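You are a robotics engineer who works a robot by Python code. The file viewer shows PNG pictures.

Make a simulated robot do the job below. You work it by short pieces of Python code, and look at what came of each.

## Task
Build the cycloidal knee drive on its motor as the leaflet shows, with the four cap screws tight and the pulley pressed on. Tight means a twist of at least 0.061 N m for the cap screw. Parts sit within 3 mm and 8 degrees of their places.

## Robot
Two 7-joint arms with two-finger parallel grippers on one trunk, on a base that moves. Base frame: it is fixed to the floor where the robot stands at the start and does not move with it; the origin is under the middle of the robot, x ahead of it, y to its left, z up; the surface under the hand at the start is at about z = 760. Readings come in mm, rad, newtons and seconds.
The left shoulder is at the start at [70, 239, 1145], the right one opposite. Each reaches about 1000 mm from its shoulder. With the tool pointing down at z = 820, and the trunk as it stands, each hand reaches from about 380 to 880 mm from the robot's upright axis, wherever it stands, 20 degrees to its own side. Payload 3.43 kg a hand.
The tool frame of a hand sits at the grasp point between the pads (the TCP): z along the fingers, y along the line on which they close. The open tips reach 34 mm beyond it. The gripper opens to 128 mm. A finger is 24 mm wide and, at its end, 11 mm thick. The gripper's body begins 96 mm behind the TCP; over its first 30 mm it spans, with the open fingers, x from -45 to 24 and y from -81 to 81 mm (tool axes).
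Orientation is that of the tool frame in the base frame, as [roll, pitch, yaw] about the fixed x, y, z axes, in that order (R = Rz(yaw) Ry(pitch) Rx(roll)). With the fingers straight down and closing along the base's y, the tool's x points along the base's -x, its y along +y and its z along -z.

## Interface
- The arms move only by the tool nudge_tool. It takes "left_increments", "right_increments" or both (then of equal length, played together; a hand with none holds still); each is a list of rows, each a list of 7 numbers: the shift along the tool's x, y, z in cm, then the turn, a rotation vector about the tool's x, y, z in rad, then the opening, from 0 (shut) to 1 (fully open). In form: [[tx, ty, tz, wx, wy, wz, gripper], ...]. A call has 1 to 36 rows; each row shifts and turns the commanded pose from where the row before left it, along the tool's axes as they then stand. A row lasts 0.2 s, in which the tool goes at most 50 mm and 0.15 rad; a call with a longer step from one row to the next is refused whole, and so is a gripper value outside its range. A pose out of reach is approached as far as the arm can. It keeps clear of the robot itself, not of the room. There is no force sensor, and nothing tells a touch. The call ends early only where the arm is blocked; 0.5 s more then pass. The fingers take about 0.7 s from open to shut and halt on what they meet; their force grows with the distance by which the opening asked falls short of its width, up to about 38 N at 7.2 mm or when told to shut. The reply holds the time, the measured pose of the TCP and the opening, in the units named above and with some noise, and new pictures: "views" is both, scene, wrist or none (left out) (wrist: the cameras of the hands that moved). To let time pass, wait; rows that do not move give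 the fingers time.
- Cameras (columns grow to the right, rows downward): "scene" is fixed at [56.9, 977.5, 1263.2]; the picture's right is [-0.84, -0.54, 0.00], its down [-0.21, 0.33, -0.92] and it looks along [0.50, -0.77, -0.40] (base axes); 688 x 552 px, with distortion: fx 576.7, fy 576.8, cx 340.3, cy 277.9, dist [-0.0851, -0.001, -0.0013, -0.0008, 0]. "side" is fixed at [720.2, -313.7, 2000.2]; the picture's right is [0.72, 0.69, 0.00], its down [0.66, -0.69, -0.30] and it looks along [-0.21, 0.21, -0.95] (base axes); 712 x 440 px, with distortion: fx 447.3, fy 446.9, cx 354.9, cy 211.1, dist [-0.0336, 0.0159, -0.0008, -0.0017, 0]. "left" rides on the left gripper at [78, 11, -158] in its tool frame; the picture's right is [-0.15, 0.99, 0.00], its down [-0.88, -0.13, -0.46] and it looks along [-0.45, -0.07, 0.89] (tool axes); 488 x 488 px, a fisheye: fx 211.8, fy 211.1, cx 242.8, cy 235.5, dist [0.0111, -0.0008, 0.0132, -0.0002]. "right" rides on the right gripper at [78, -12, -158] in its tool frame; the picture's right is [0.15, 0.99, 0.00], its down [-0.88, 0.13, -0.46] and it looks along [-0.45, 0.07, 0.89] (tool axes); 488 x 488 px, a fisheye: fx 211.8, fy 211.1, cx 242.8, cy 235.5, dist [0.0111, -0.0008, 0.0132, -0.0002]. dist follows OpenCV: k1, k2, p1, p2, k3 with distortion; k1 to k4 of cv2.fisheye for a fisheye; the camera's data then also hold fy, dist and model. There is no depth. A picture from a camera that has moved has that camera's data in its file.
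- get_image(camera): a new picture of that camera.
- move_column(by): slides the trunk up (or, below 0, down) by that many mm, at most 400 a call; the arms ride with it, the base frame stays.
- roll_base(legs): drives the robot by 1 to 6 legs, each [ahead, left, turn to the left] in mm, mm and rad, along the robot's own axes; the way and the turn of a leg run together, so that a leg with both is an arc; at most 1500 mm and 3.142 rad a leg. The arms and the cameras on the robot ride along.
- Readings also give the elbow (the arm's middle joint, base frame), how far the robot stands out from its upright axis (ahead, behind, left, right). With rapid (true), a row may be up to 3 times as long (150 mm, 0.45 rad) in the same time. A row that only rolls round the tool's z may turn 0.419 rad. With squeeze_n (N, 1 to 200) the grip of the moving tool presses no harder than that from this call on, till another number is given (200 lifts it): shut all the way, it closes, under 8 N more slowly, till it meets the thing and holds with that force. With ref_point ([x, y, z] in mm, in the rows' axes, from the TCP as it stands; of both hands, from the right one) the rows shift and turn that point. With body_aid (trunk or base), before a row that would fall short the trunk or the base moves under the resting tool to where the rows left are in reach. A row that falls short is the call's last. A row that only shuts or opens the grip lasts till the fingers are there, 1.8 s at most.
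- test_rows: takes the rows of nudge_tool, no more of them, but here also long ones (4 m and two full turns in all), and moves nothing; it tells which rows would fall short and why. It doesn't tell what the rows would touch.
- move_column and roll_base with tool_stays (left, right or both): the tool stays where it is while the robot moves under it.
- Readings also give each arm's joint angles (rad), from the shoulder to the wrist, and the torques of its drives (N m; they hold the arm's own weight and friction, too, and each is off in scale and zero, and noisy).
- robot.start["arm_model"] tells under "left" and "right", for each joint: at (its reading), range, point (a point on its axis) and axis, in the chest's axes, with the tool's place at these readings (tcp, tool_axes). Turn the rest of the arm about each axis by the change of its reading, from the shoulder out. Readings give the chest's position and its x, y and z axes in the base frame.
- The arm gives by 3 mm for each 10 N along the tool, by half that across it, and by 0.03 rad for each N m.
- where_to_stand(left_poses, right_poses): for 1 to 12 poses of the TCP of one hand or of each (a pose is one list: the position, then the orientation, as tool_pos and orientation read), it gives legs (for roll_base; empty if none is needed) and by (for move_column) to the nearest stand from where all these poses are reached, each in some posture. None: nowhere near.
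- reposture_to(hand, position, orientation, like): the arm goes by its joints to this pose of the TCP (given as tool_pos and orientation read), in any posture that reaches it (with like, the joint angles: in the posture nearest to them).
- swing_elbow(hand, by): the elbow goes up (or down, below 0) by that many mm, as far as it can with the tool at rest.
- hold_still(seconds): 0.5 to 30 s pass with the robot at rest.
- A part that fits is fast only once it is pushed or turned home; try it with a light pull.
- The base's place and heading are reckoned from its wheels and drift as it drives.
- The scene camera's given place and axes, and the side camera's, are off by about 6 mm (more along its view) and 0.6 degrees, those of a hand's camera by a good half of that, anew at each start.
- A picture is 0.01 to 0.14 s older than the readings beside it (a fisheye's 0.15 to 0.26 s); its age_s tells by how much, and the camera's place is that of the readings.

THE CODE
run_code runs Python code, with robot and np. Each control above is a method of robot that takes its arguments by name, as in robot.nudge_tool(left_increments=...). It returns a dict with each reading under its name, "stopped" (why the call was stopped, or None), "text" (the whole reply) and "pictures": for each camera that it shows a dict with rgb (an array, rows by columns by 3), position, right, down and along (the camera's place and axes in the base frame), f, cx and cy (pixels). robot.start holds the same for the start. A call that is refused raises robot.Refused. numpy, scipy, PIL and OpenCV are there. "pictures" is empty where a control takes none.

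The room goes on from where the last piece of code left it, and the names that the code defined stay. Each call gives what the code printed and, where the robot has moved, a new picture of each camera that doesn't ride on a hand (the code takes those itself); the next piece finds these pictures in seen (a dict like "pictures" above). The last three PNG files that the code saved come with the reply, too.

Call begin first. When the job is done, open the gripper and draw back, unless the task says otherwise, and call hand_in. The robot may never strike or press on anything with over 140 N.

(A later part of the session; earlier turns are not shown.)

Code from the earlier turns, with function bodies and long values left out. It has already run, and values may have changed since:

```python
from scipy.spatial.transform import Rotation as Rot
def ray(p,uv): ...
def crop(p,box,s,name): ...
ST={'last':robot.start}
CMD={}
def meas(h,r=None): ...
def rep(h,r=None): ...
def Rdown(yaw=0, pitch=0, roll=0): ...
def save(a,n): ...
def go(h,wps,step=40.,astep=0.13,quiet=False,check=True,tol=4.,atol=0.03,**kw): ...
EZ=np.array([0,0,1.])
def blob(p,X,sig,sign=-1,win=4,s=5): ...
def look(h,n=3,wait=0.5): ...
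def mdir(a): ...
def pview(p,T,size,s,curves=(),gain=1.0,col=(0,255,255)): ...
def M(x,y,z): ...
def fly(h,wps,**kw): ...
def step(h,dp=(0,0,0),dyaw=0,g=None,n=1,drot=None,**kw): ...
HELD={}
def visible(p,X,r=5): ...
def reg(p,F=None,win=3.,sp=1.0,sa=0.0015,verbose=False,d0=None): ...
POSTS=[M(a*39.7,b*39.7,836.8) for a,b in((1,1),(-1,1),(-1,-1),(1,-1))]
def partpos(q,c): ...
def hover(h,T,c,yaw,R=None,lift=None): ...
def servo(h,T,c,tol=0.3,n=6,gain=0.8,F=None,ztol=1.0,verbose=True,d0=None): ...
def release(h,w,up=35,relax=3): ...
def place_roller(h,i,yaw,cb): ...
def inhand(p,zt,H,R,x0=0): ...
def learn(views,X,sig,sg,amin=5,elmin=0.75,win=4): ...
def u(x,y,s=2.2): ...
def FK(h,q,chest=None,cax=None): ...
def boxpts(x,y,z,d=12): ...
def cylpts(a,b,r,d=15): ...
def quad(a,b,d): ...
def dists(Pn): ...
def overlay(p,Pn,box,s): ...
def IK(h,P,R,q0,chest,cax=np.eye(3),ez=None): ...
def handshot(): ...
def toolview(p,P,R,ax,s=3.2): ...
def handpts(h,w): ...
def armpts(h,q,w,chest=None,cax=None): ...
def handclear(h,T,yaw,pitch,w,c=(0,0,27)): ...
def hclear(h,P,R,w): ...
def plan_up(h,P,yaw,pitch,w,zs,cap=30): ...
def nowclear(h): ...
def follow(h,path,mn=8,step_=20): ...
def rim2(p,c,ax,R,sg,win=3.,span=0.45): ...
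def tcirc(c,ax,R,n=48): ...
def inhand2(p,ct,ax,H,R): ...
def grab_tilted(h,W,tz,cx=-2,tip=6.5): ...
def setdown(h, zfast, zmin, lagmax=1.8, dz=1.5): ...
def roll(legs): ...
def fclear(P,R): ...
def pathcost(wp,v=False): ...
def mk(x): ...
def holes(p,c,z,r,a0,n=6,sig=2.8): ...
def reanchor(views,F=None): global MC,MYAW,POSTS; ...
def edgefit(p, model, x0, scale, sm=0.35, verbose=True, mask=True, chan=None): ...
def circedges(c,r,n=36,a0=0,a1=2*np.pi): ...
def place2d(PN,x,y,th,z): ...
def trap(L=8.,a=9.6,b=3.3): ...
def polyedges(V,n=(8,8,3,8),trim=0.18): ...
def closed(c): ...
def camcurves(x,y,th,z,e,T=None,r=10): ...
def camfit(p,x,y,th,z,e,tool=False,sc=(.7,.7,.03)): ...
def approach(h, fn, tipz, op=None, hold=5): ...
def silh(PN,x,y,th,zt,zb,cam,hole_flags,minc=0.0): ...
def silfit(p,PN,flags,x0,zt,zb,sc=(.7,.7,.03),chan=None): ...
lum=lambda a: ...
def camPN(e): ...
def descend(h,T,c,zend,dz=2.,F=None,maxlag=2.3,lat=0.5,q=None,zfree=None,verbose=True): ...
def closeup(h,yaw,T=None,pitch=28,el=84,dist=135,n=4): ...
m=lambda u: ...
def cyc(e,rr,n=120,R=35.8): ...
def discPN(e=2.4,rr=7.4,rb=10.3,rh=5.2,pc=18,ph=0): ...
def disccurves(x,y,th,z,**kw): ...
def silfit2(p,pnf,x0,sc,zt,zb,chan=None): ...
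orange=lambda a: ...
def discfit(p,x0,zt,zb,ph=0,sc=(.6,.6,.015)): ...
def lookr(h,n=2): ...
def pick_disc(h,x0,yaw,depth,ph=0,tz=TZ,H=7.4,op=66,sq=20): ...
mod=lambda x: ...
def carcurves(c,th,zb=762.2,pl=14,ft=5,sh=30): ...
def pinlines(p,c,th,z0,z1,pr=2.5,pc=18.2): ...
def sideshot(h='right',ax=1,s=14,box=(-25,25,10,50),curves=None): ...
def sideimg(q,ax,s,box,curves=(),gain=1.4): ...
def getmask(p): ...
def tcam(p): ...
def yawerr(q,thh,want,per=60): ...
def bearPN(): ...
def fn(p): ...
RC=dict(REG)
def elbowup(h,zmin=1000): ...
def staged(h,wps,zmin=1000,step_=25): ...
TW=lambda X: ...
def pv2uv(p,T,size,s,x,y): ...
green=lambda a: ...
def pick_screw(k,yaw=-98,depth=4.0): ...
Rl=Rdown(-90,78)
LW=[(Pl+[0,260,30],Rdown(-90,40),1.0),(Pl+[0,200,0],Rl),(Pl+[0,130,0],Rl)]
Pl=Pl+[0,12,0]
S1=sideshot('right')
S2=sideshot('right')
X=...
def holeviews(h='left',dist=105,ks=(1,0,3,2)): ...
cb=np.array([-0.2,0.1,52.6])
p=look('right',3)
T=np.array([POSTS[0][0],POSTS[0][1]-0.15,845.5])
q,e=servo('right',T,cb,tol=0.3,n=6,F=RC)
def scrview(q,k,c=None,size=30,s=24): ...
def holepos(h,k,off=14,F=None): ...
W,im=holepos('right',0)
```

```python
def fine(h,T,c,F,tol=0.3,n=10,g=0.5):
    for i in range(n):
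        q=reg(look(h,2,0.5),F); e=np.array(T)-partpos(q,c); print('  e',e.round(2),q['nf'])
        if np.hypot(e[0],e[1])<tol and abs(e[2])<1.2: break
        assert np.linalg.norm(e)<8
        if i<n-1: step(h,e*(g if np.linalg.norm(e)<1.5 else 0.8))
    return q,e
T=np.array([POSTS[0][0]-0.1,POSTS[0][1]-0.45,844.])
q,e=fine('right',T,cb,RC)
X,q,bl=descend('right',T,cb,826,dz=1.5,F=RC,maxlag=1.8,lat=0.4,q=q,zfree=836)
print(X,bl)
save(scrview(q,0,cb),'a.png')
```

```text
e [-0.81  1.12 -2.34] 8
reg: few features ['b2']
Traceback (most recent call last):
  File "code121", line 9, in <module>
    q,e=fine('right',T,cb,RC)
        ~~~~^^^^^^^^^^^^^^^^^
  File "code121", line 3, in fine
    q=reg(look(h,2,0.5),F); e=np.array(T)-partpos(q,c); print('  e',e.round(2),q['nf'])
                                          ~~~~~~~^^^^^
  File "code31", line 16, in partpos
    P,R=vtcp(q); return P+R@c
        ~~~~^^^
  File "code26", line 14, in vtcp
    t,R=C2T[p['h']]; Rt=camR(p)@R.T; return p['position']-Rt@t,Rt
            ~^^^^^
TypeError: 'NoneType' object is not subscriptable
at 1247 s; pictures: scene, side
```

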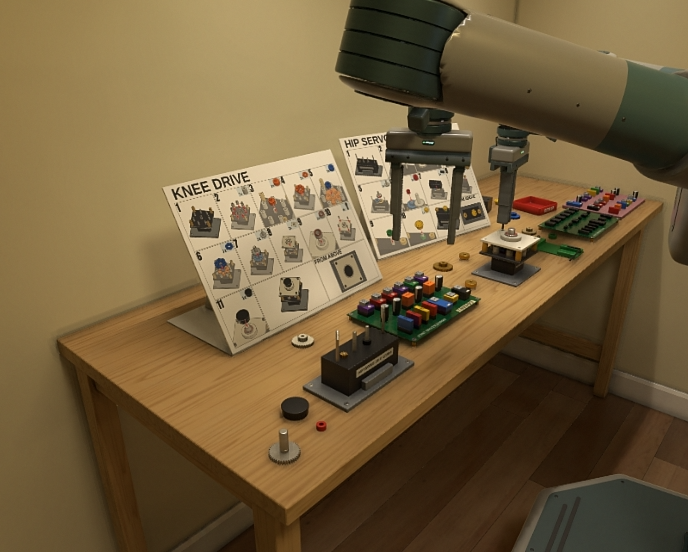

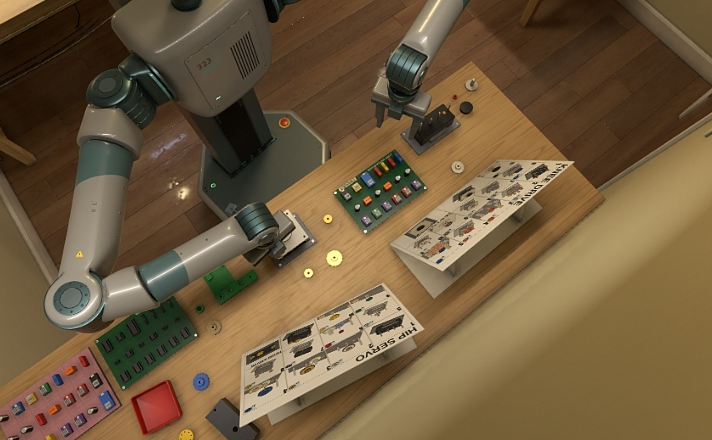

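```python
p=look('right',3)
for w in (3,4,5):
    q=reg(p,RC,win=w,verbose=True)
    if q is not None: print(T-partpos(q,cb))
rep('right'); print(CMD['right'][0])
crop(p,(120,100,370,350),4,'a.png')
```

```text
reg: few features ['b2']
reg [-2.259  2.109 -0.011] [ 0.211  0.116 -1.247] rms 0.13 ['g1', 'b1', 'g3', 'b2', 'g4', 'c1', 'c2', 'c3']
[ 0.11  -0.291 -0.28 ]
reg [-2.259  2.109 -0.011] [ 0.211  0.116 -1.247] rms 0.13 ['g1', 'b1', 'g3', 'b2', 'g4', 'c1', 'c2', 'c3']
[ 0.11  -0.291 -0.28 ]
right t 1247.1 pos [ 416.4 -280.6  893.8] err [ 1.6 -0.1  0.4] aerr [-0.008  0.001  0.002] w 7.1 q [1.679, 0.853, -1.763, 2.227, -1.585, 1.447, -1.775] 
[ 414.816 -280.475  893.418]
at 1247 s; pictures: scene, side, a.png
```

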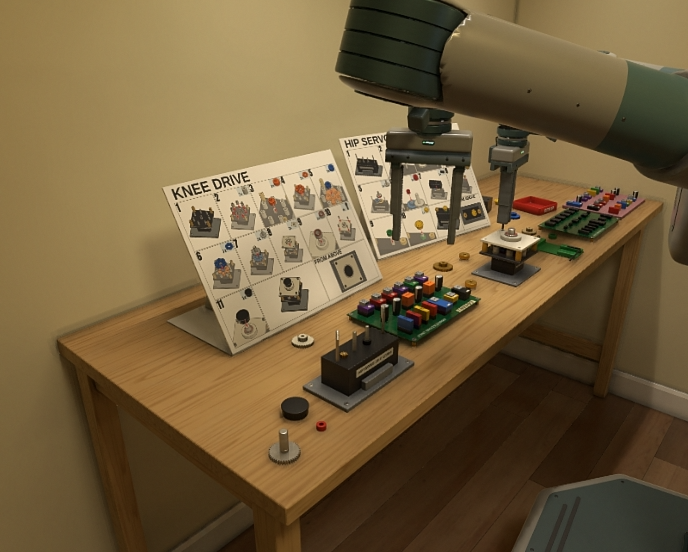

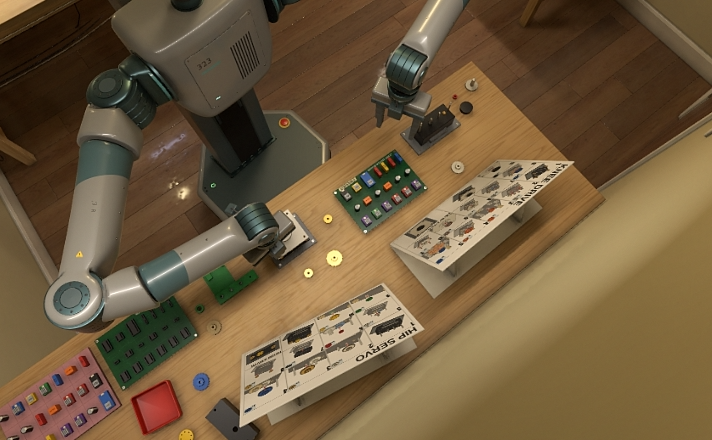

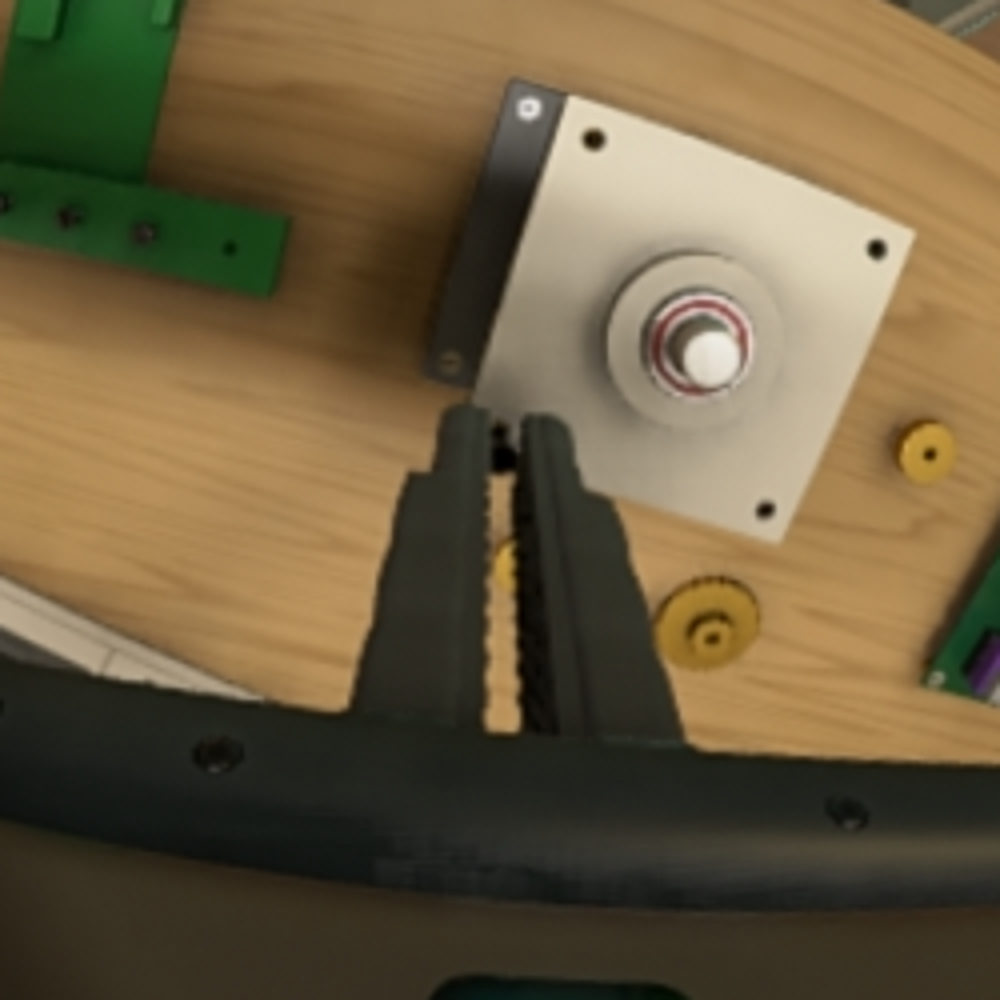

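```python
reg.__defaults__=(None,4.5,1.5,0.0015,False,None)
q=reg(p,RC)
X,q,bl=descend('right',T,cb,826,dz=1.5,F=RC,maxlag=1.8,lat=0.4,q=q,zfree=836)
print(X,bl)
save(scrview(q,0,cb),'a.png')
```

```text
z 843.3 lag 0.6 0.0 e [-0.9 -0.4] nf 8 tq [-0.8 -0.4 -0.3  0.2 -0.1 -0.1  0. ]
 z 841.9 lag 0.7 0.3 e [-0.1  0. ] nf 8 tq [-0.7 -0.3 -0.1 -0.4  0.  -0.  -0.1]
 z 841.2 lag 1.4 0.7 e [ 0.1 -0.3] nf 8 tq [-0.8 -0.2 -0.5  0.3 -0.  -0.1  0. ]
 z 839.6 lag 1.3 1.3 e [ 0.2 -0.2] nf 8 tq [-0.9  0.6 -0.3  0.  -0.  -0.   0. ]
 z 837.7 lag 0.9 0.2 e [0.2 0.1] nf 8 tq [-0.6 -0.3 -0.3  0.2 -0.  -0.1  0. ]
 z 836.5 lag 1.2 0.9 e [ 0.5 -0.1] nf 8 tq [-1.4  0.7 -0.5 -0.2  0.   0.1 -0. ]
 z 835.2 lag 1.5 0.7 e [-0.  -0.2] nf 8 tq [-0.6 -0.2 -0.3 -0.1 -0.   0.   0. ]
 z 833.3 lag 1.0 -0.2 e [ 0.3 -0.5] nf 8 tq [-1.  -0.2 -0.7  0.9  0.1 -0.1  0. ]
 z 831.1 lag 0.3 0.4 e [ 0.3 -0.6] nf 8 tq [-1.5  0.6  0.1  0.8  0.5 -0.3  0. ]
 z 829.9 lag 0.6 0.7 e [ 0.2 -0.3] nf 8 tq [-1.5  0.5 -0.2  1.   0.3  0.2 -0. ]
 z 829.2 lag 1.4 2.2 e [-0.1 -0.2] nf 8 tq [-4.  -0.4 -2.   0.7  0.3 -0.1  0. ]
[ 414.725 -280.756  829.181] True
at 1253 s; pictures: scene, side, a.png
```

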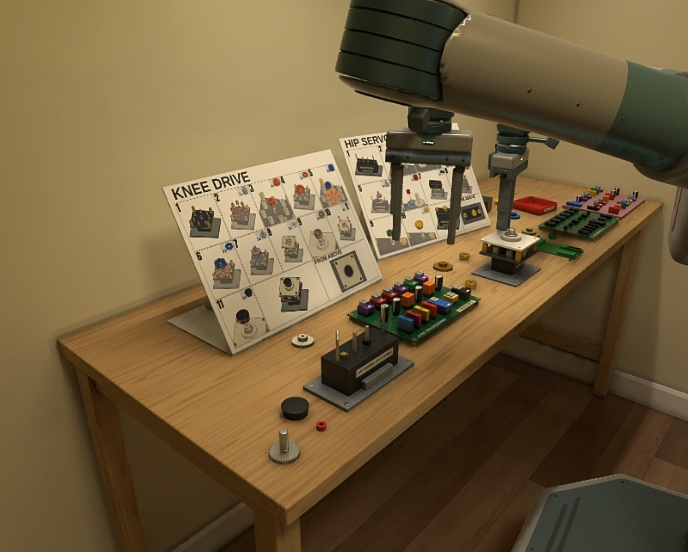

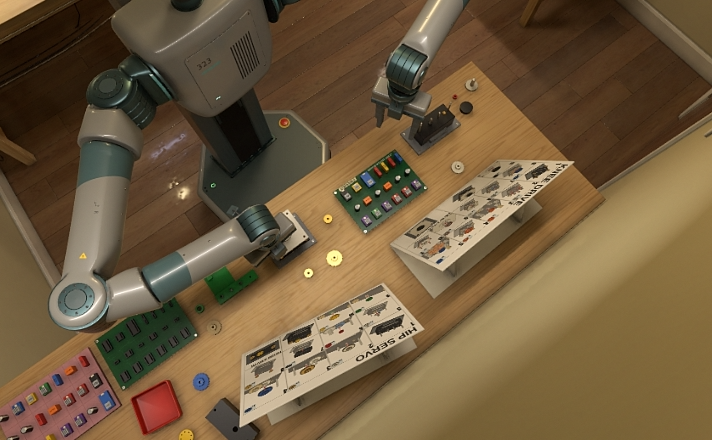

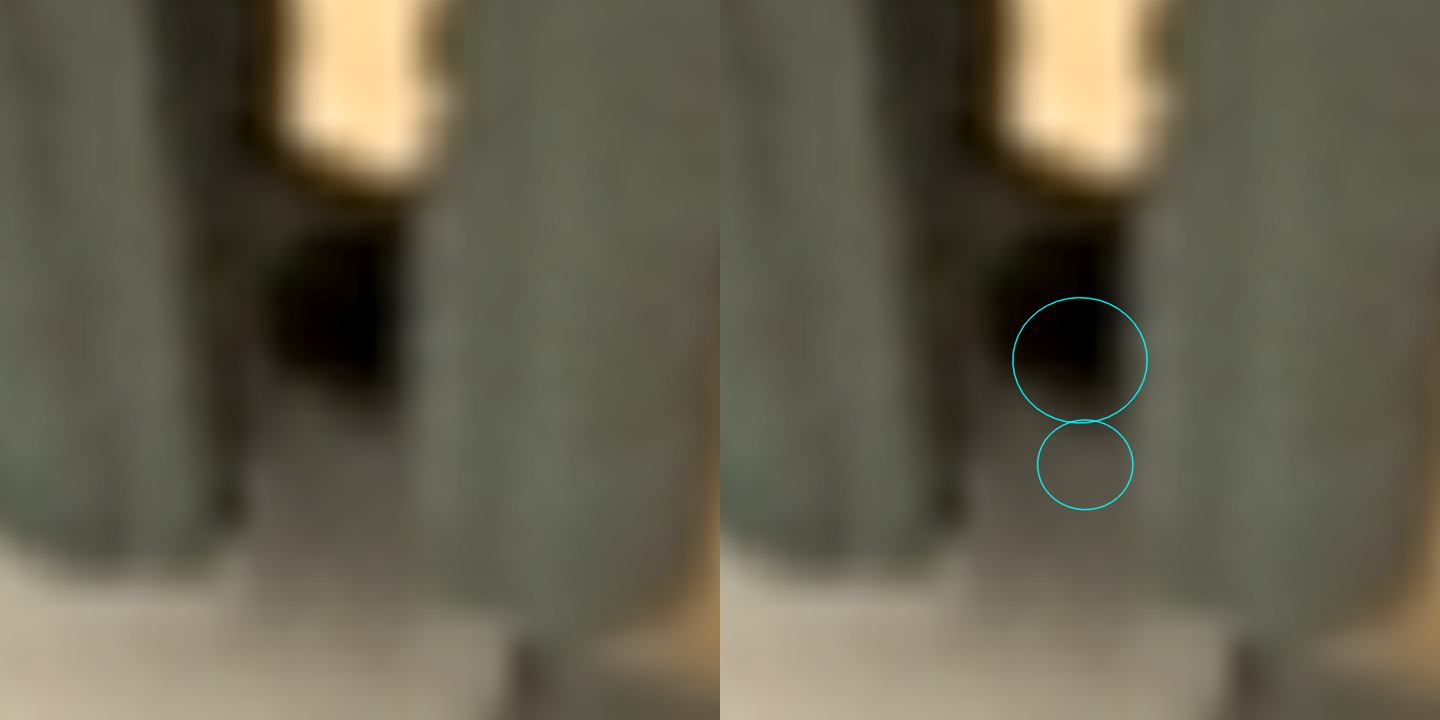

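```python
print(robot.start['arm_model']['right'])
def yawof(h): 
    R=CMD[h][1]; return np.degrees(np.arctan2(-R[1,0],-R[0,0]))
def reads(h,n=6):
    T=[];P=[];Q=[]
    for i in range(n):
        r=robot.get_image(camera=h)
        if h+'_joint torques' not in r: r=robot.hold_still(seconds=0.5)
        ST['last']=r
        T.append(r[h+'_joint torques']); P.append(meas(h)[0])
    return np.array(T),np.array(P)
Tq,P=reads('right',10); print(Tq.mean(0),Tq.std(0),P.mean(0),P.std(0)); print(ST['last']['text'])
```

```text
{'at': [1.69454, 0.85626, -1.0753, 2.13524, -1.1596, 2.00905, -1.74952], 'range': [[-1.15192, 2.96706], [-0.40143, 2.56563], [-2.56563, 2.56563], [0.03491, 2.51327], [-2.86234, 2.86234], [-2.00713, 2.00713], [-3.00197, 3.00197]], 'point': [[65.4, -162.6, 0.7], [65.4, -238.8, 0.8], [148.9, -335.9, 11.6], [363.3, -543.6, 54.9], [408.7, -458.3, 112.7], [444.9, -254.3, 209.9], [445.3, -254.3, 154.9]], 'axis': [[0.0, -1.0, 0.0006], [0.1275, -0.0006, -0.9918], [0.6499, -0.7554, 0.084], [-0.4684, -0.3111, 0.8269], [0.1581, 0.8913, 0.4249], [-0.984, 0.1779, -0.0071], [0.0071, -0.0007, -1.0]], 'slides': [False, False, False, False, False, False, False], 'tcp': [446.6, -254.5, -26.1], 'tool_axes': [[-1.0, 0.0001, -0.0071], [0.0001, 1.0, -0.0007], [0.0071, -0.0007, -1.0]]}
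[26.425  0.262 10.58   0.909  0.603 -0.26   0.243] [0.107 0.139 0.142 0.074 0.013 0.026 0.012] [ 415.1 -282.1  879.5] [0. 0. 0.]
t: 1258.3
left_tool_pos: [420.6, 149.8, 979.7]
left_orientation: [3.137, -0.002, 1.929]
left_grip_width: 77.0
left_joint angles: [1.934, 0.806, -1.824, 2.199, 1.775, -1.44, 0.136]
left_joint torques: [15.27, -3.45, 6.67, -3.63, -0.07, -0.08, -0.09]
left_elbow: [313.6, 469.5, 1259.3]
right_tool_pos: [415.1, -282.1, 879.5]
right_orientation: [-3.134, -0.001, 3.141]
right_grip_width: 6.9
right_joint angles: [1.649, 0.852, -1.773, 2.225, -1.623, 1.433, -1.772]
right_joint torques: [26.46, 0.36, 10.63, 0.82, 0.58, -0.27, 0.25]
right_elbow: [314.5, -598.0, 1166.2]
trunk travel left (down, up): [-630.0, 310.0]
robot x, y, heading: [-60.8, -59.5, -0.009]
stands out: [551.0, 299.0, 603.0, 616.0]
chest position: [-57.7, -57.3, 1149.5]
chest axes: [[1.0, -0.003, -0.0036], [0.003, 1.0, 0.0], [0.0036, 0.0, 1.0]]
at 1258 s; pictures: scene, side
```

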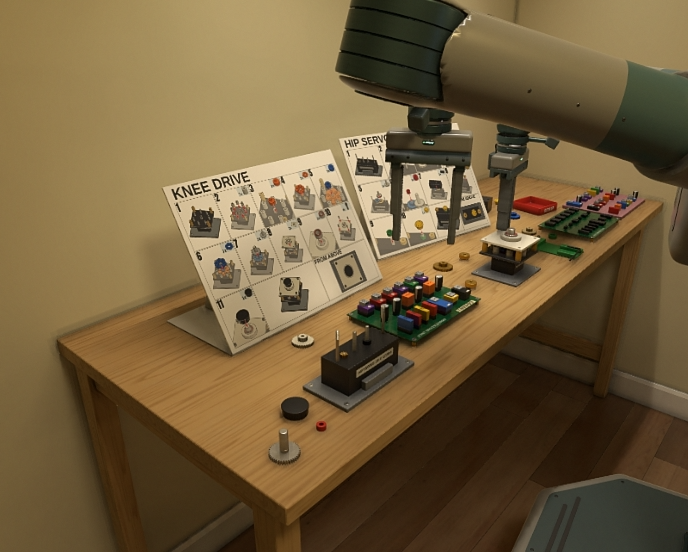

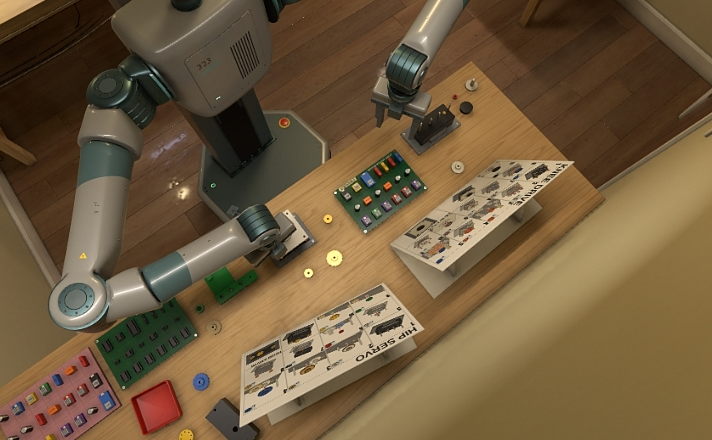

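```python
def turn(h,tot,seg=15,dz=0.,stop=None,base=None,verbose=True,vis=0,c=None):
    L=[]; n=int(round(abs(tot)/seg)); s=np.sign(tot)*seg
    for i in range(n):
        r=step(h,(0,0,dz),dyaw=s); t=np.array(r[h+'_joint torques']); P,R=meas(h); qq=r[h+'_joint angles']
        ye=np.degrees(Rot.from_matrix(R@CMD[h][1].T).as_rotvec()[2])
        L.append((yawof(h),t[6],P[2],ye,r[h+'_grip_width']))
        ex=''
        if vis and (i+1)%vis==0:
            q=reg(look(h,1,0),RC)
            if q is not None: ex=str(partpos(q,c).round(1))+' nf%d'%q['nf']
        if verbose: print(' yaw %.0f q7 %.2f'%(yawof(h),qq[6]),'tq',t.round(2),'P',P.round(1),'lag %.1f'%(P[2]-CMD[h][0][2]),'ye %.2f'%ye,'w',r[h+'_grip_width'],ex)
        if stop is not None and t[6]>stop: return np.array(L),True
    return np.array(L),False
L,st=turn('right',-255,15,0,stop=0.6,vis=3,c=cb)
```

```text
yaw -15 q7 -1.51 tq [27.37  1.45 11.66 -0.25  0.32  0.39  0.24] P [ 415.1 -282.   879.5] lag 2.6 ye 0.07 w 6.9 
 yaw -30 q7 -1.25 tq [26.67  1.47 11.08 -0.21  0.22  0.18  0.27] P [ 415.3 -281.9  879.5] lag 2.6 ye -0.06 w 6.9 
 yaw -45 q7 -0.99 tq [24.95  1.09  9.93  1.62  0.67  0.17  0.25] P [ 415.4 -281.8  879.4] lag 2.5 ye -0.13 w 6.9 [ 414.4 -280.9  829.6] nf8
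 yaw -60 q7 -0.73 tq [26.03  1.34 10.42 -0.07  0.23  0.34  0.21] P [ 415.5 -281.8  879.4] lag 2.5 ye -0.02 w 6.9 
 yaw -75 q7 -0.47 tq [27.05  1.63 11.45 -0.15  0.27  0.38  0.25] P [ 415.6 -281.8  879.3] lag 2.4 ye 0.02 w 6.9 
 yaw -90 q7 -0.21 tq [27.04  2.   11.41  0.21  0.36  0.31  0.27] P [ 414.9 -280.6  879. ] lag 2.1 ye -0.16 w 6.9 [ 414.7 -280.8  829. ] nf8
 yaw -105 q7 0.06 tq [26.2   1.57 10.91  2.01  0.74  0.21  0.23] P [ 414.9 -280.6  879. ] lag 2.1 ye -0.17 w 6.9 
 yaw -120 q7 0.32 tq [26.48  1.05 11.46  0.73  0.6  -0.09  0.24] P [ 415.  -280.7  878.9] lag 2.0 ye -0.13 w 6.9 
 yaw -135 q7 0.58 tq [26.36  1.09 11.1   1.73  0.57 -0.14  0.27] P [ 415.1 -280.7  878.9] lag 2.0 ye -0.31 w 6.9 [ 414.5 -280.9  828. ] nf8
 yaw -150 q7 0.84 tq [25.92  1.74 10.9   2.11  0.83  0.17  0.25] P [ 415.1 -280.8  878.9] lag 2.0 ye -0.21 w 6.9 
 yaw -165 q7 1.10 tq [25.97  1.75 10.75  2.09  0.76  0.07  0.23] P [ 415.  -280.9  878.8] lag 1.9 ye 0.13 w 6.8 
 yaw 180 q7 1.37 tq [26.23  1.61 11.29  2.02  0.74  0.13  0.22] P [ 414.9 -280.9  878.8] lag 1.9 ye -0.12 w 6.9 [ 414.6 -281.   828.5] nf8
 yaw 165 q7 1.63 tq [26.67  1.22  9.71  1.71  1.04  0.42  0.24] P [ 415.  -281.1  878.7] lag 1.8 ye -0.24 w 6.8 
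 yaw 150 q7 1.89 tq [26.49  1.3  11.53  0.83  0.56 -0.31  0.24] P [ 416.4 -280.3  878.6] lag 1.7 ye -0.08 w 6.8 
 yaw 135 q7 2.15 tq [26.37  1.08 11.49  1.25  0.52 -0.07  0.24] P [ 416.4 -280.3  878.6] lag 1.7 ye 0.14 w 6.8 [ 414.6 -281.   828.7] nf6
 yaw 120 q7 2.42 tq [26.18  0.68 11.25  1.78  0.52 -0.19  0.24] P [ 416.3 -280.2  878.6] lag 1.7 ye -0.22 w 6.8 
 yaw 105 q7 2.67 tq [26.71  0.65 11.65  0.98  0.39 -0.05  0.24] P [ 416.2 -280.2  878.5] lag 1.6 ye 0.11 w 6.8
at 1277 s; pictures: scene, side
```

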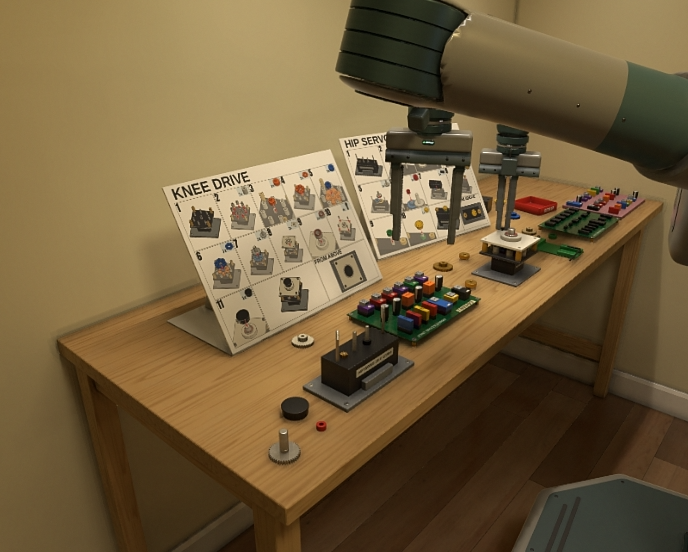

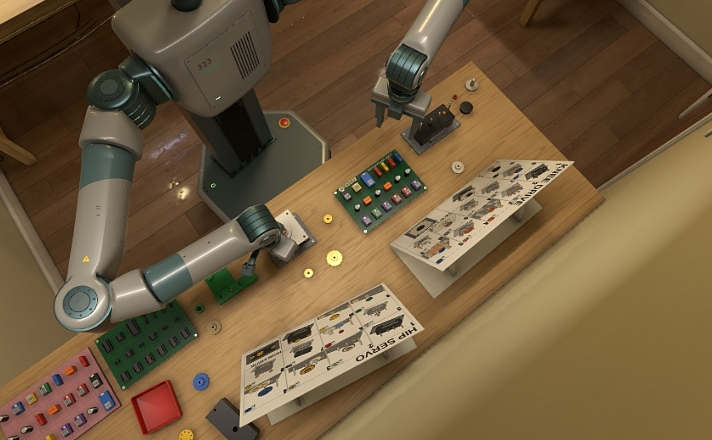

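```python
step('right',(0,0,1.5)); step('right',g=0.16); step('right'); HELD['right']=[]
step('right',(0,0,40),n=4)
p=look('right',3); q=reg(p,RC)
im=scrview(q,0,None,30,16); save(im,'a.png')
P0=CMD['right'][0]
fly('right',[(P0+EZ*30,Rdown(-180)),((385,-400,930),Rdown(-98))])
p2=pick_screw(1)
crop(p2,(200,160,300,260),8,'b.png')
```

```text
screw [ 382.6 -406.2] [ -0.4  -1.2 -34.3]
 screw [ 382.2 -406.5] [ 0.1  0.5 -4.3]
 screw [ 383.7 -407.6] [ 0.6 -1.3 -1.7]
 screw [ 382.2 -407.1] [0.2 0.6 0.6]
w 7.1
at 1296 s; pictures: scene, side, a.png, b.png
```

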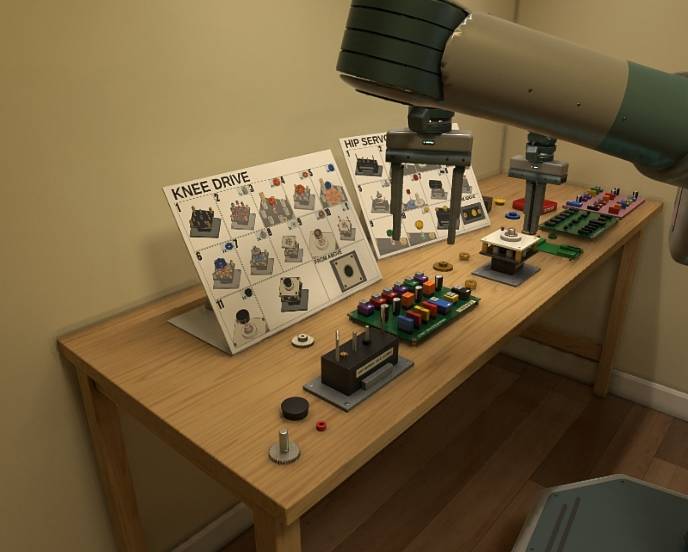

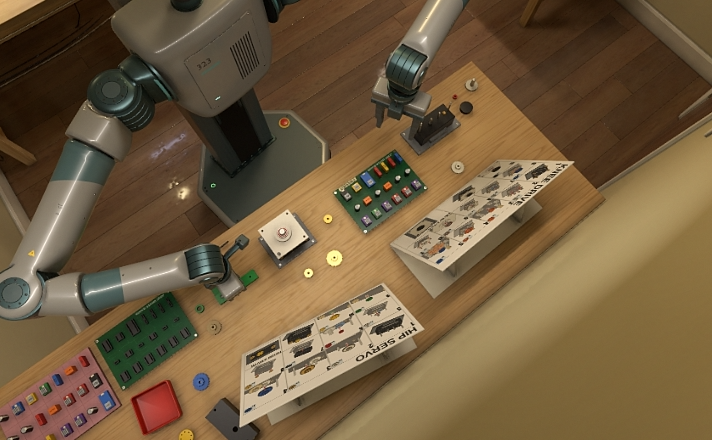

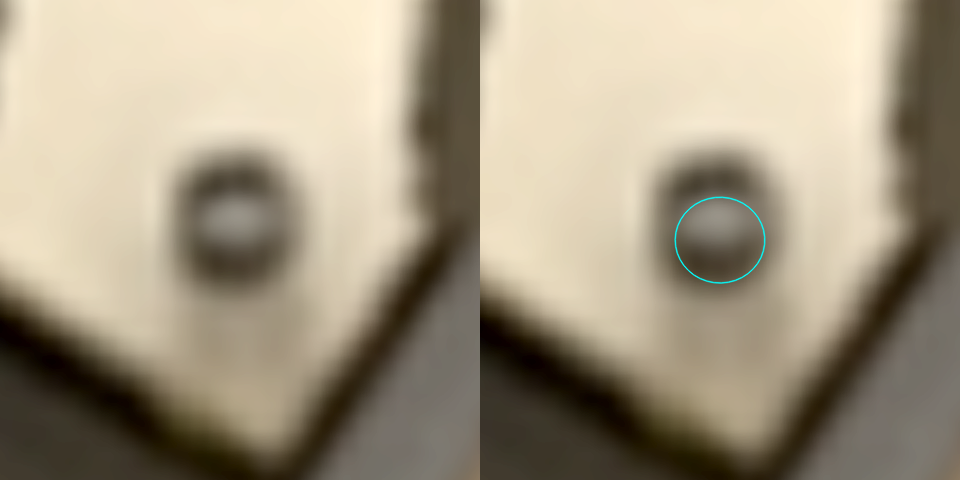

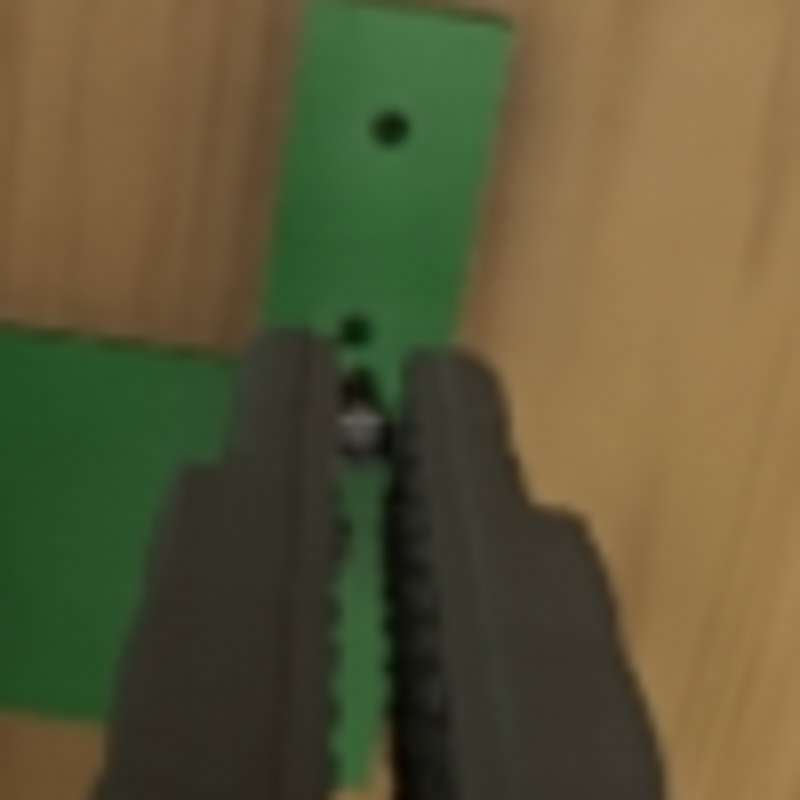

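```python
import linecache
ks=[k for k in linecache.cache if k.startswith('code')]
def screwside():
    fly('right',[(CMD['right'][0]*[1,1,0]+[0,0,930],None),((450,-330,1000),Rdown(-90))])
    staged('left',LW,zmin=1020); go('left',[(Pl,Rl)],step=20,tol=6,quiet=True)
    S1=sideshot('right')
    fly('right',[(None,Rdown(0))]); S2=sideshot('right')
    fly('right',[(None,Rdown(-90))])
    staged('left',[LW[2],LW[1],LW[0],((420,150,980),Rdown(-70))],zmin=1020)
    return S1,S2
S1o,S2o=S1,S2
S1,S2=screwside()
save(np.vstack([np.hstack([sideimg(a,1,18,(-15,15,25,55)),sideimg(b,0,18,(-15,15,25,55))]) for a,b in((S1o,S2o),(S1,S2))]),'a.png')
```

```text
elbow 1016.8 -> [408.1, 305.6, 1052.1]
cam in tool [123.374  -3.355  43.893]
cam in tool [  0.405 119.036  47.426]
at 1330 s; pictures: scene, side, a.png
```

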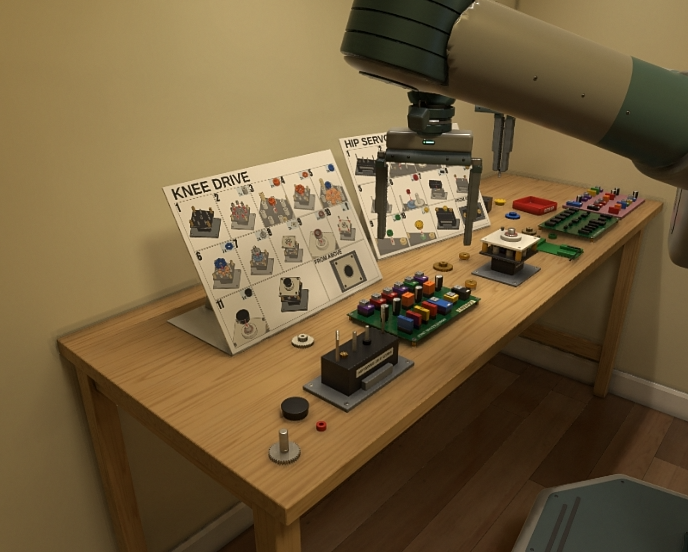

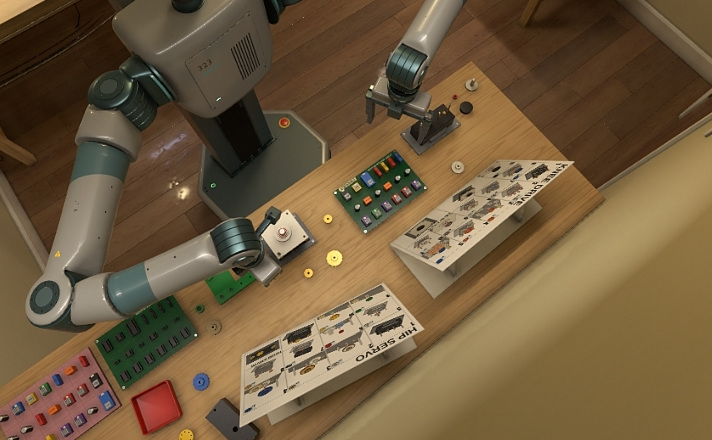

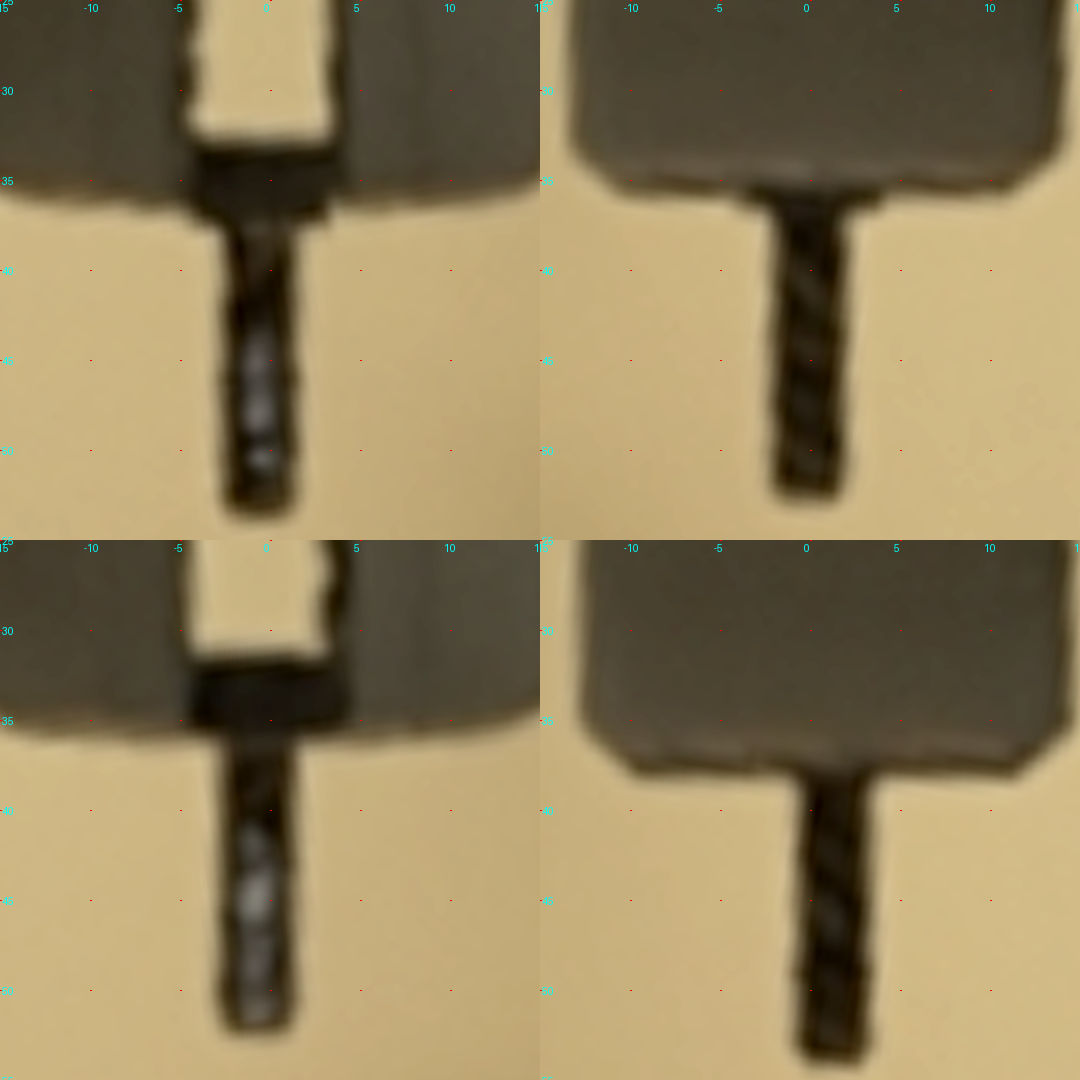

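```python
RC.pop('c0',None)
cb=np.array([0.6,0.05,51.6]); HELD['right']=[((0,0),4,31,52)]
k=2
T=np.array([POSTS[k][0],POSTS[k][1],856.])
hover('right',T,cb,40,lift=980)
F2={a:b for a,b in RC.items() if a!='c%d'%k}
q,e=servo('right',T,cb,tol=0.7,n=3,F=F2)
q,e=servo('right',T-EZ*10,cb,tol=1,n=2,F=F2)
W,im=holepos('right',k); save(im,'a.png')
p=look('right',2); crop(p,(120,100,370,350),4,'b.png'); rep('right')
```

```text
servo e [ 1.27 -1.96 -4.24] d [-1.8  1.4 -3.4] nf 4 rms 0.16 tilt [-0.  0.]
 servo e [-0.67  0.19 -0.29] d [-1.3  0.7 -1.7] nf 4 rms 0.13 tilt [1. 0.]
 servo e [-0.54 -0.1  -0.15] d [-1.6  1.2 -1.8] nf 4 rms 0.17 tilt [ 1. -0.]
 servo e [ -0.58  -0.1  -10.35] d [-1.5  1.1 -1.6] nf 4 rms 0.21 tilt [1. 0.]
 servo e [0.6  0.15 0.28] d [-1.7 -0.3 -1.3] nf 4 rms 0.09 tilt [-1.  1.]
hole 2 [[ 348.34 -190.39  840.8 ]
 [ 349.02 -190.34  840.8 ]] vs [ 348.27 -189.99]
right t 1344.2 pos [ 348.5 -190.4  895.7] err [-0.4  1.2  2.9] aerr [-0.    -0.    -0.001] w 7.1 q [1.398, 0.634, -1.424, 2.388, -1.639, 1.702, -2.103]
at 1344 s; pictures: scene, side, a.png, b.png
```

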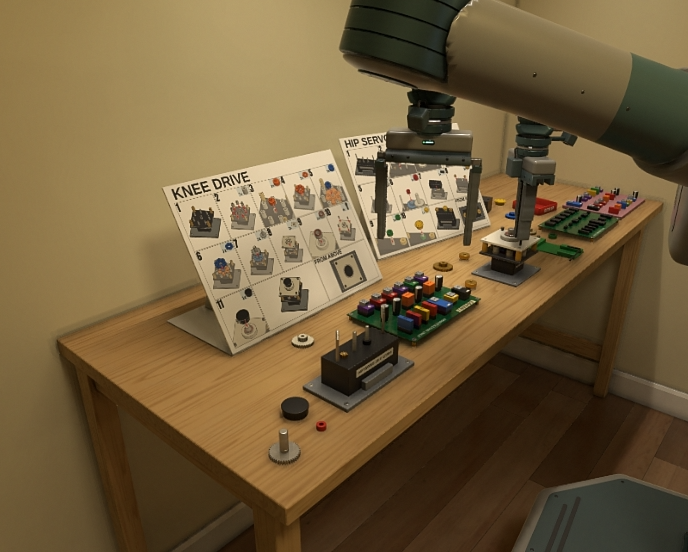

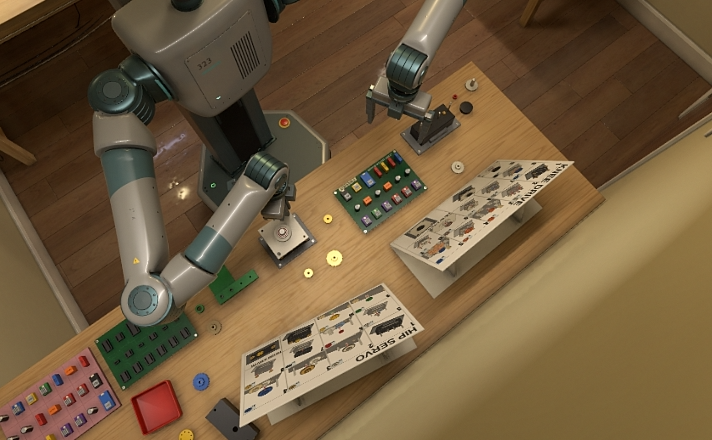

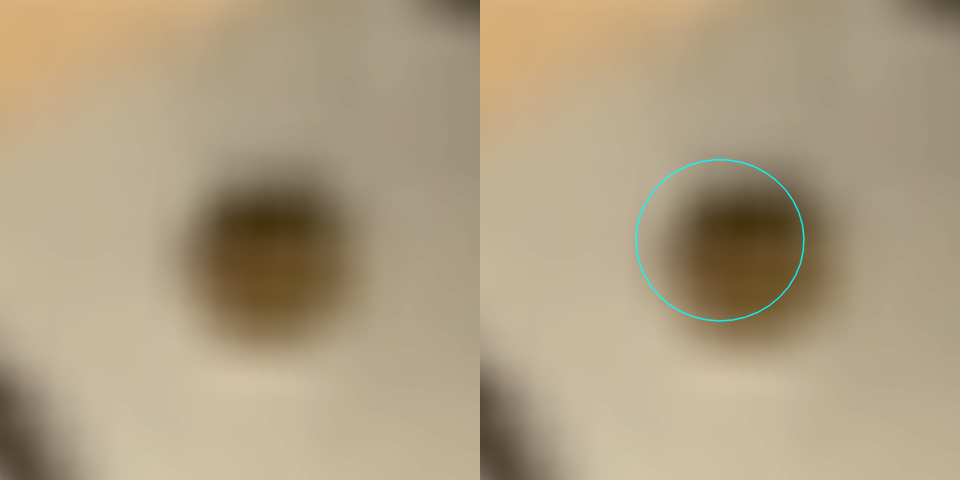

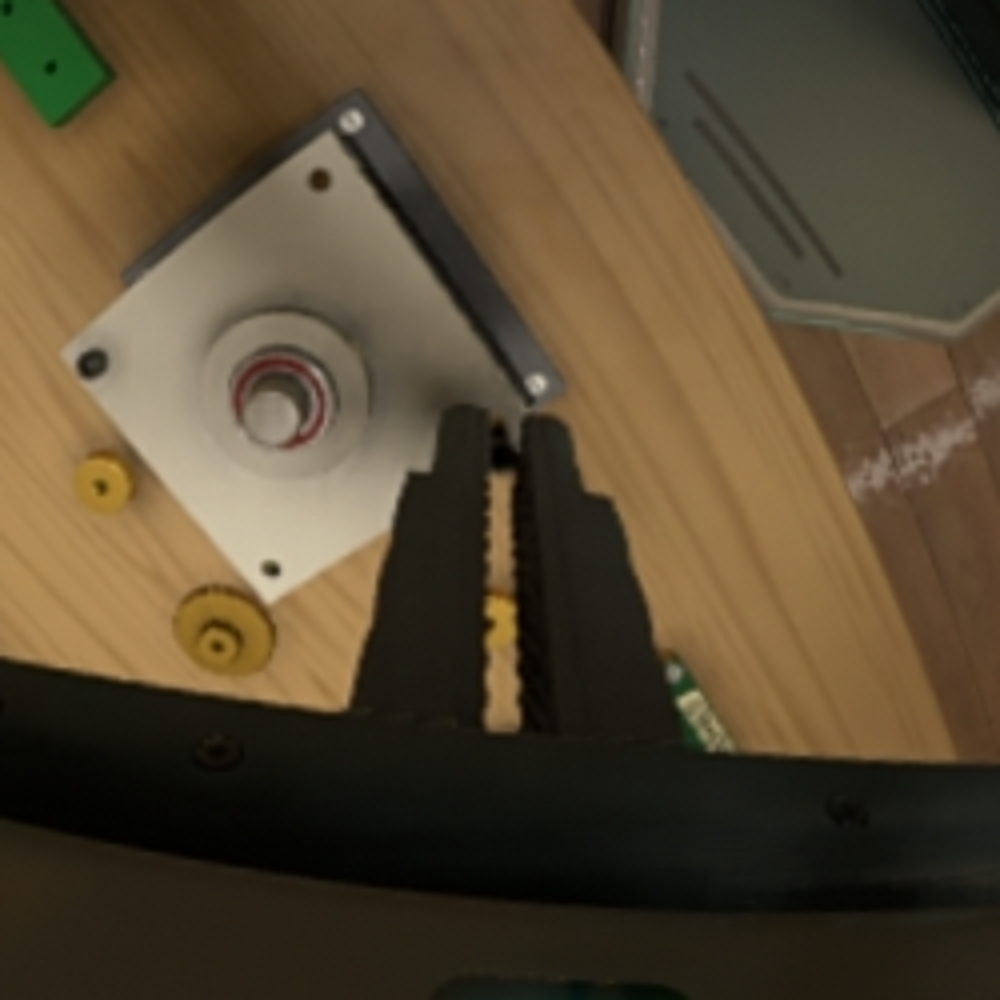

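```python
step('right',(0,0,10),n=2)
HV=[]
for y in (20,0,-20,-45,-70):
    fly('right',[(None,Rdown(y))]); p=look('right',3); q=reg(p,F2,verbose=True); HV.append(q); print(y,(T-partpos(q,cb)).round(2))
save(np.hstack([np.array(crop(HV[i],(120,100,370,350),2,'b.png')) for i in (1,2,4)]),'b.png')
```

```text
reg [0.223 0.218 0.347] [ 0.645  0.966 -2.282] rms 0.19 ['g2', 'b1', 'g4', 'c3']
20 [-0.31  2.27  1.52]
reg [-0.451  0.703  0.345] [ 1.584  0.524 -0.712] rms 0.16 ['g1', 'g2', 'b1', 'g4', 'c3']
0 [0.38 1.64 1.64]
reg [-1.067 -0.267 -0.059] [ 0.048  0.048 -2.088] rms 0.14 ['g1', 'b1', 'b2', 'c3']
-20 [-0.39  0.88  2.3 ]
reg [-0.492 -0.72  -1.013] [ 0.302  0.202 -5.029] rms 0.15 ['g1', 'b1', 'g3', 'b2', 'c3']
-45 [-1.02  2.13  2.54]
reg [-0.823 -0.046  0.073] [ 0.099 -1.886 -1.438] rms 0.17 ['g1', 'g2', 'b1', 'g3', 'b2', 'c1']
-70 [-0.2   1.4   2.64]
at 1355 s; pictures: scene, side, b.png
```

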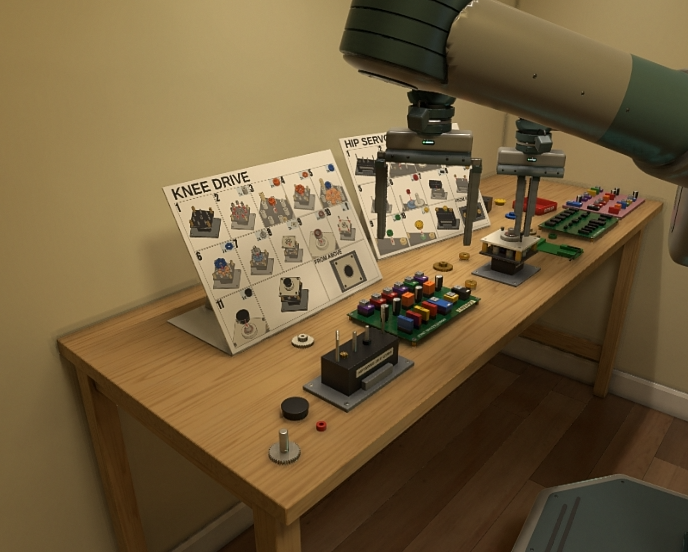

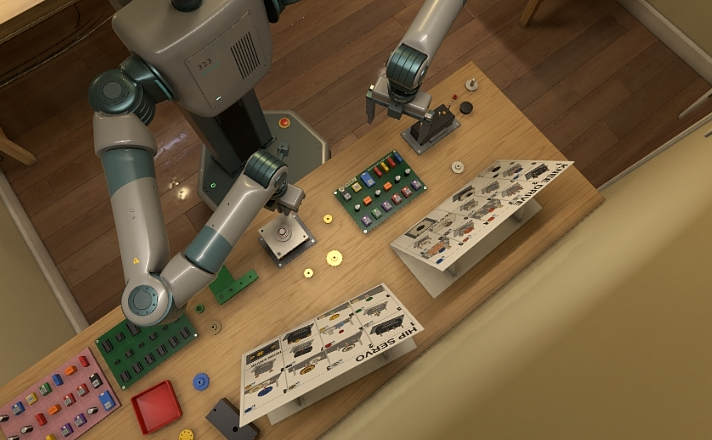

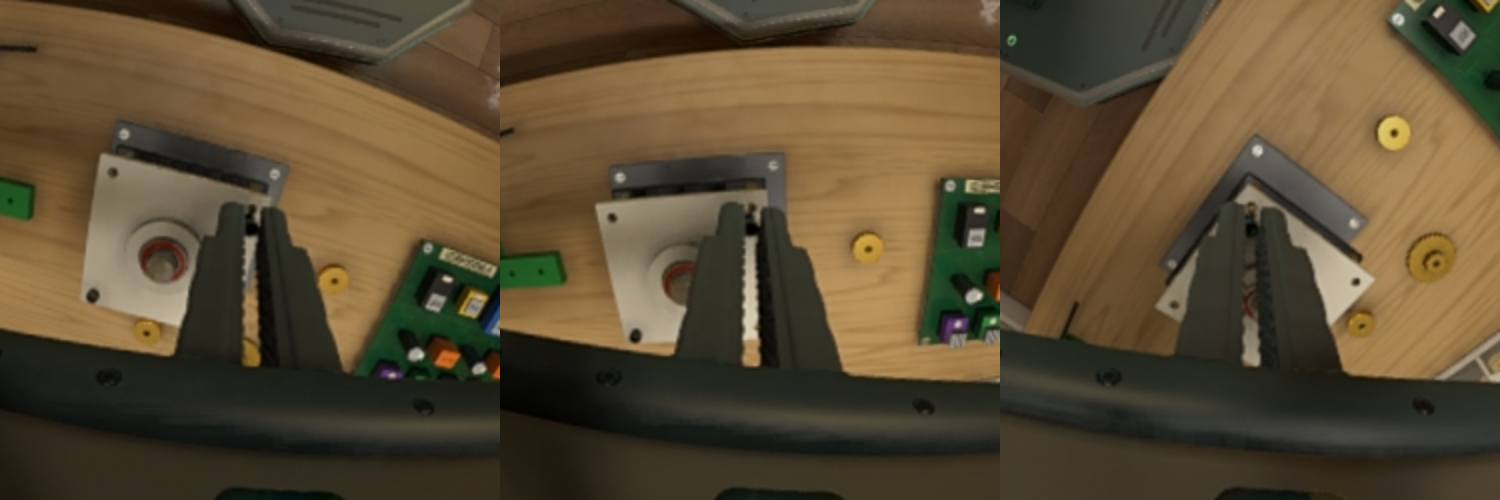

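```python
def bp(q,uv,z):
    d=ray(q,np.array([uv],float))[0]; return q['position']+d*(z-q['position'][2])/d[2]
g0=[bp(HV[1],(182,166.5),768),bp(HV[1],(257.5,187),768),bp(HV[4],(120+354/2,100+223/2),768)]
print(g0)
MB={}
for i,g in enumerate(g0):
    MB['m%d'%i]=learn([v for v in HV if visible(v,g,5)],g,2.5,1,amin=4)
    d=MB['m%d'%i][0]-M(0,0,0); print(d@mdir(0),d@mdir(np.pi/2))
for v in HV:
    print([(a,(blob(v,np.array([b[0][0],b[0][1],b[0][2]]),2.5,1,3)[0]-b[0])[:2].round(2).tolist()) for a,b in MB.items() if visible(v,b[0],5)])
```

```text
[array([ 327.631, -283.15 ,  768.   ]), array([ 345.287, -172.863,  768.   ]), array([ 435.957, -187.031,  768.   ])]
[ 328.342 -284.429  764.59 ] 5 [0.1 0.1 0.2 0.  0. ]
56.67207470855864 -45.050723658924575
[ 345.569 -173.495  765.144] 5 [0.3 0.3 0.2 0.2 0.3]
-55.591622970512695 -44.87448774291284
Traceback (most recent call last):
  File "code132", line 7, in <module>
    MB['m%d'%i]=learn([v for v in HV if visible(v,g,5)],g,2.5,1,amin=4)
                ~~~~~^^^^^^^^^^^^^^^^^^^^^^^^^^^^^^^^^^^^^^^^^^^^^^^^^^
  File "code35", line 9, in learn
    X,res=tri(o); rr=np.hypot(*np.array(res).T)
          ~~~^^^
  File "code2", line 40, in tri
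    X=np.linalg.solve(A,b)
numpy.linalg.LinAlgError: Singular matrix
at 1355 s; pictures: none, as the robot has not moved
```

```python
RC['m0']=MB['m0']; RC['m1']=MB['m1']
F2={a:b for a,b in RC.items() if a!='c%d'%k}
fly('right',[(None,Rdown(0))])
q,e=servo('right',T-EZ*10,cb,tol=0.8,n=3,F=F2)
def holepos(h,k,off=14,F=None):
    R=CMD[h][1]; d=-R[:,0]*off; d[2]=0
    step(h,d+EZ*2,n=2); o=[]
    for i in range(3):
        q=reg(look(h,3,0.5),F or {a:b for a,b in RC.items() if a!='c%d'%k},verbose=True)
        W,a,ok=blob(q,np.array([POSTS[k][0],POSTS[k][1],842]),2.0,-1,3); o.append(W)
    print('hole',k,np.round(np.array(o)[:,:2]-POSTS[k][:2],2).tolist())
    im=scrview(q,k,None,16,30)
    step(h,-d-EZ*2,n=2)
    return np.mean(o,0),im
W,im=holepos('right',k); save(im,'a.png')
```

```text
servo e [ 0.73  1.24 -8.62] d [-0.3  1.6 -0.2] nf 7 rms 0.17 tilt [-1. -6.]
 servo e [ 0.04 -0.89  0.5 ] d [-1.1  0.1  0.5] nf 7 rms 0.19 tilt [-1. -5.]
 servo e [-0.34 -0.89 -0.04] d [ 0.2 -0.9 -0.1] nf 7 rms 0.16 tilt [-3. -6.]
reg [-0.533  1.096 -0.571] [ 0.053  0.768 -2.352] rms 0.19 ['g1', 'g2', 'b1', 'g4', 'c3', 'm0', 'm1']
reg [-0.92   1.063 -0.531] [ 0.146 -0.162 -2.276] rms 0.21 ['g1', 'g2', 'b1', 'g4', 'c3', 'm0', 'm1']
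reg [-0.945  1.035 -0.645] [ 0.251 -0.41  -2.647] rms 0.19 ['g1', 'g2', 'b1', 'g4', 'c3', 'm0', 'm1']
hole 2 [[0.42, -0.02], [0.35, 0.5], [0.32, 0.38]]
at 1363 s; pictures: scene, side, a.png
```

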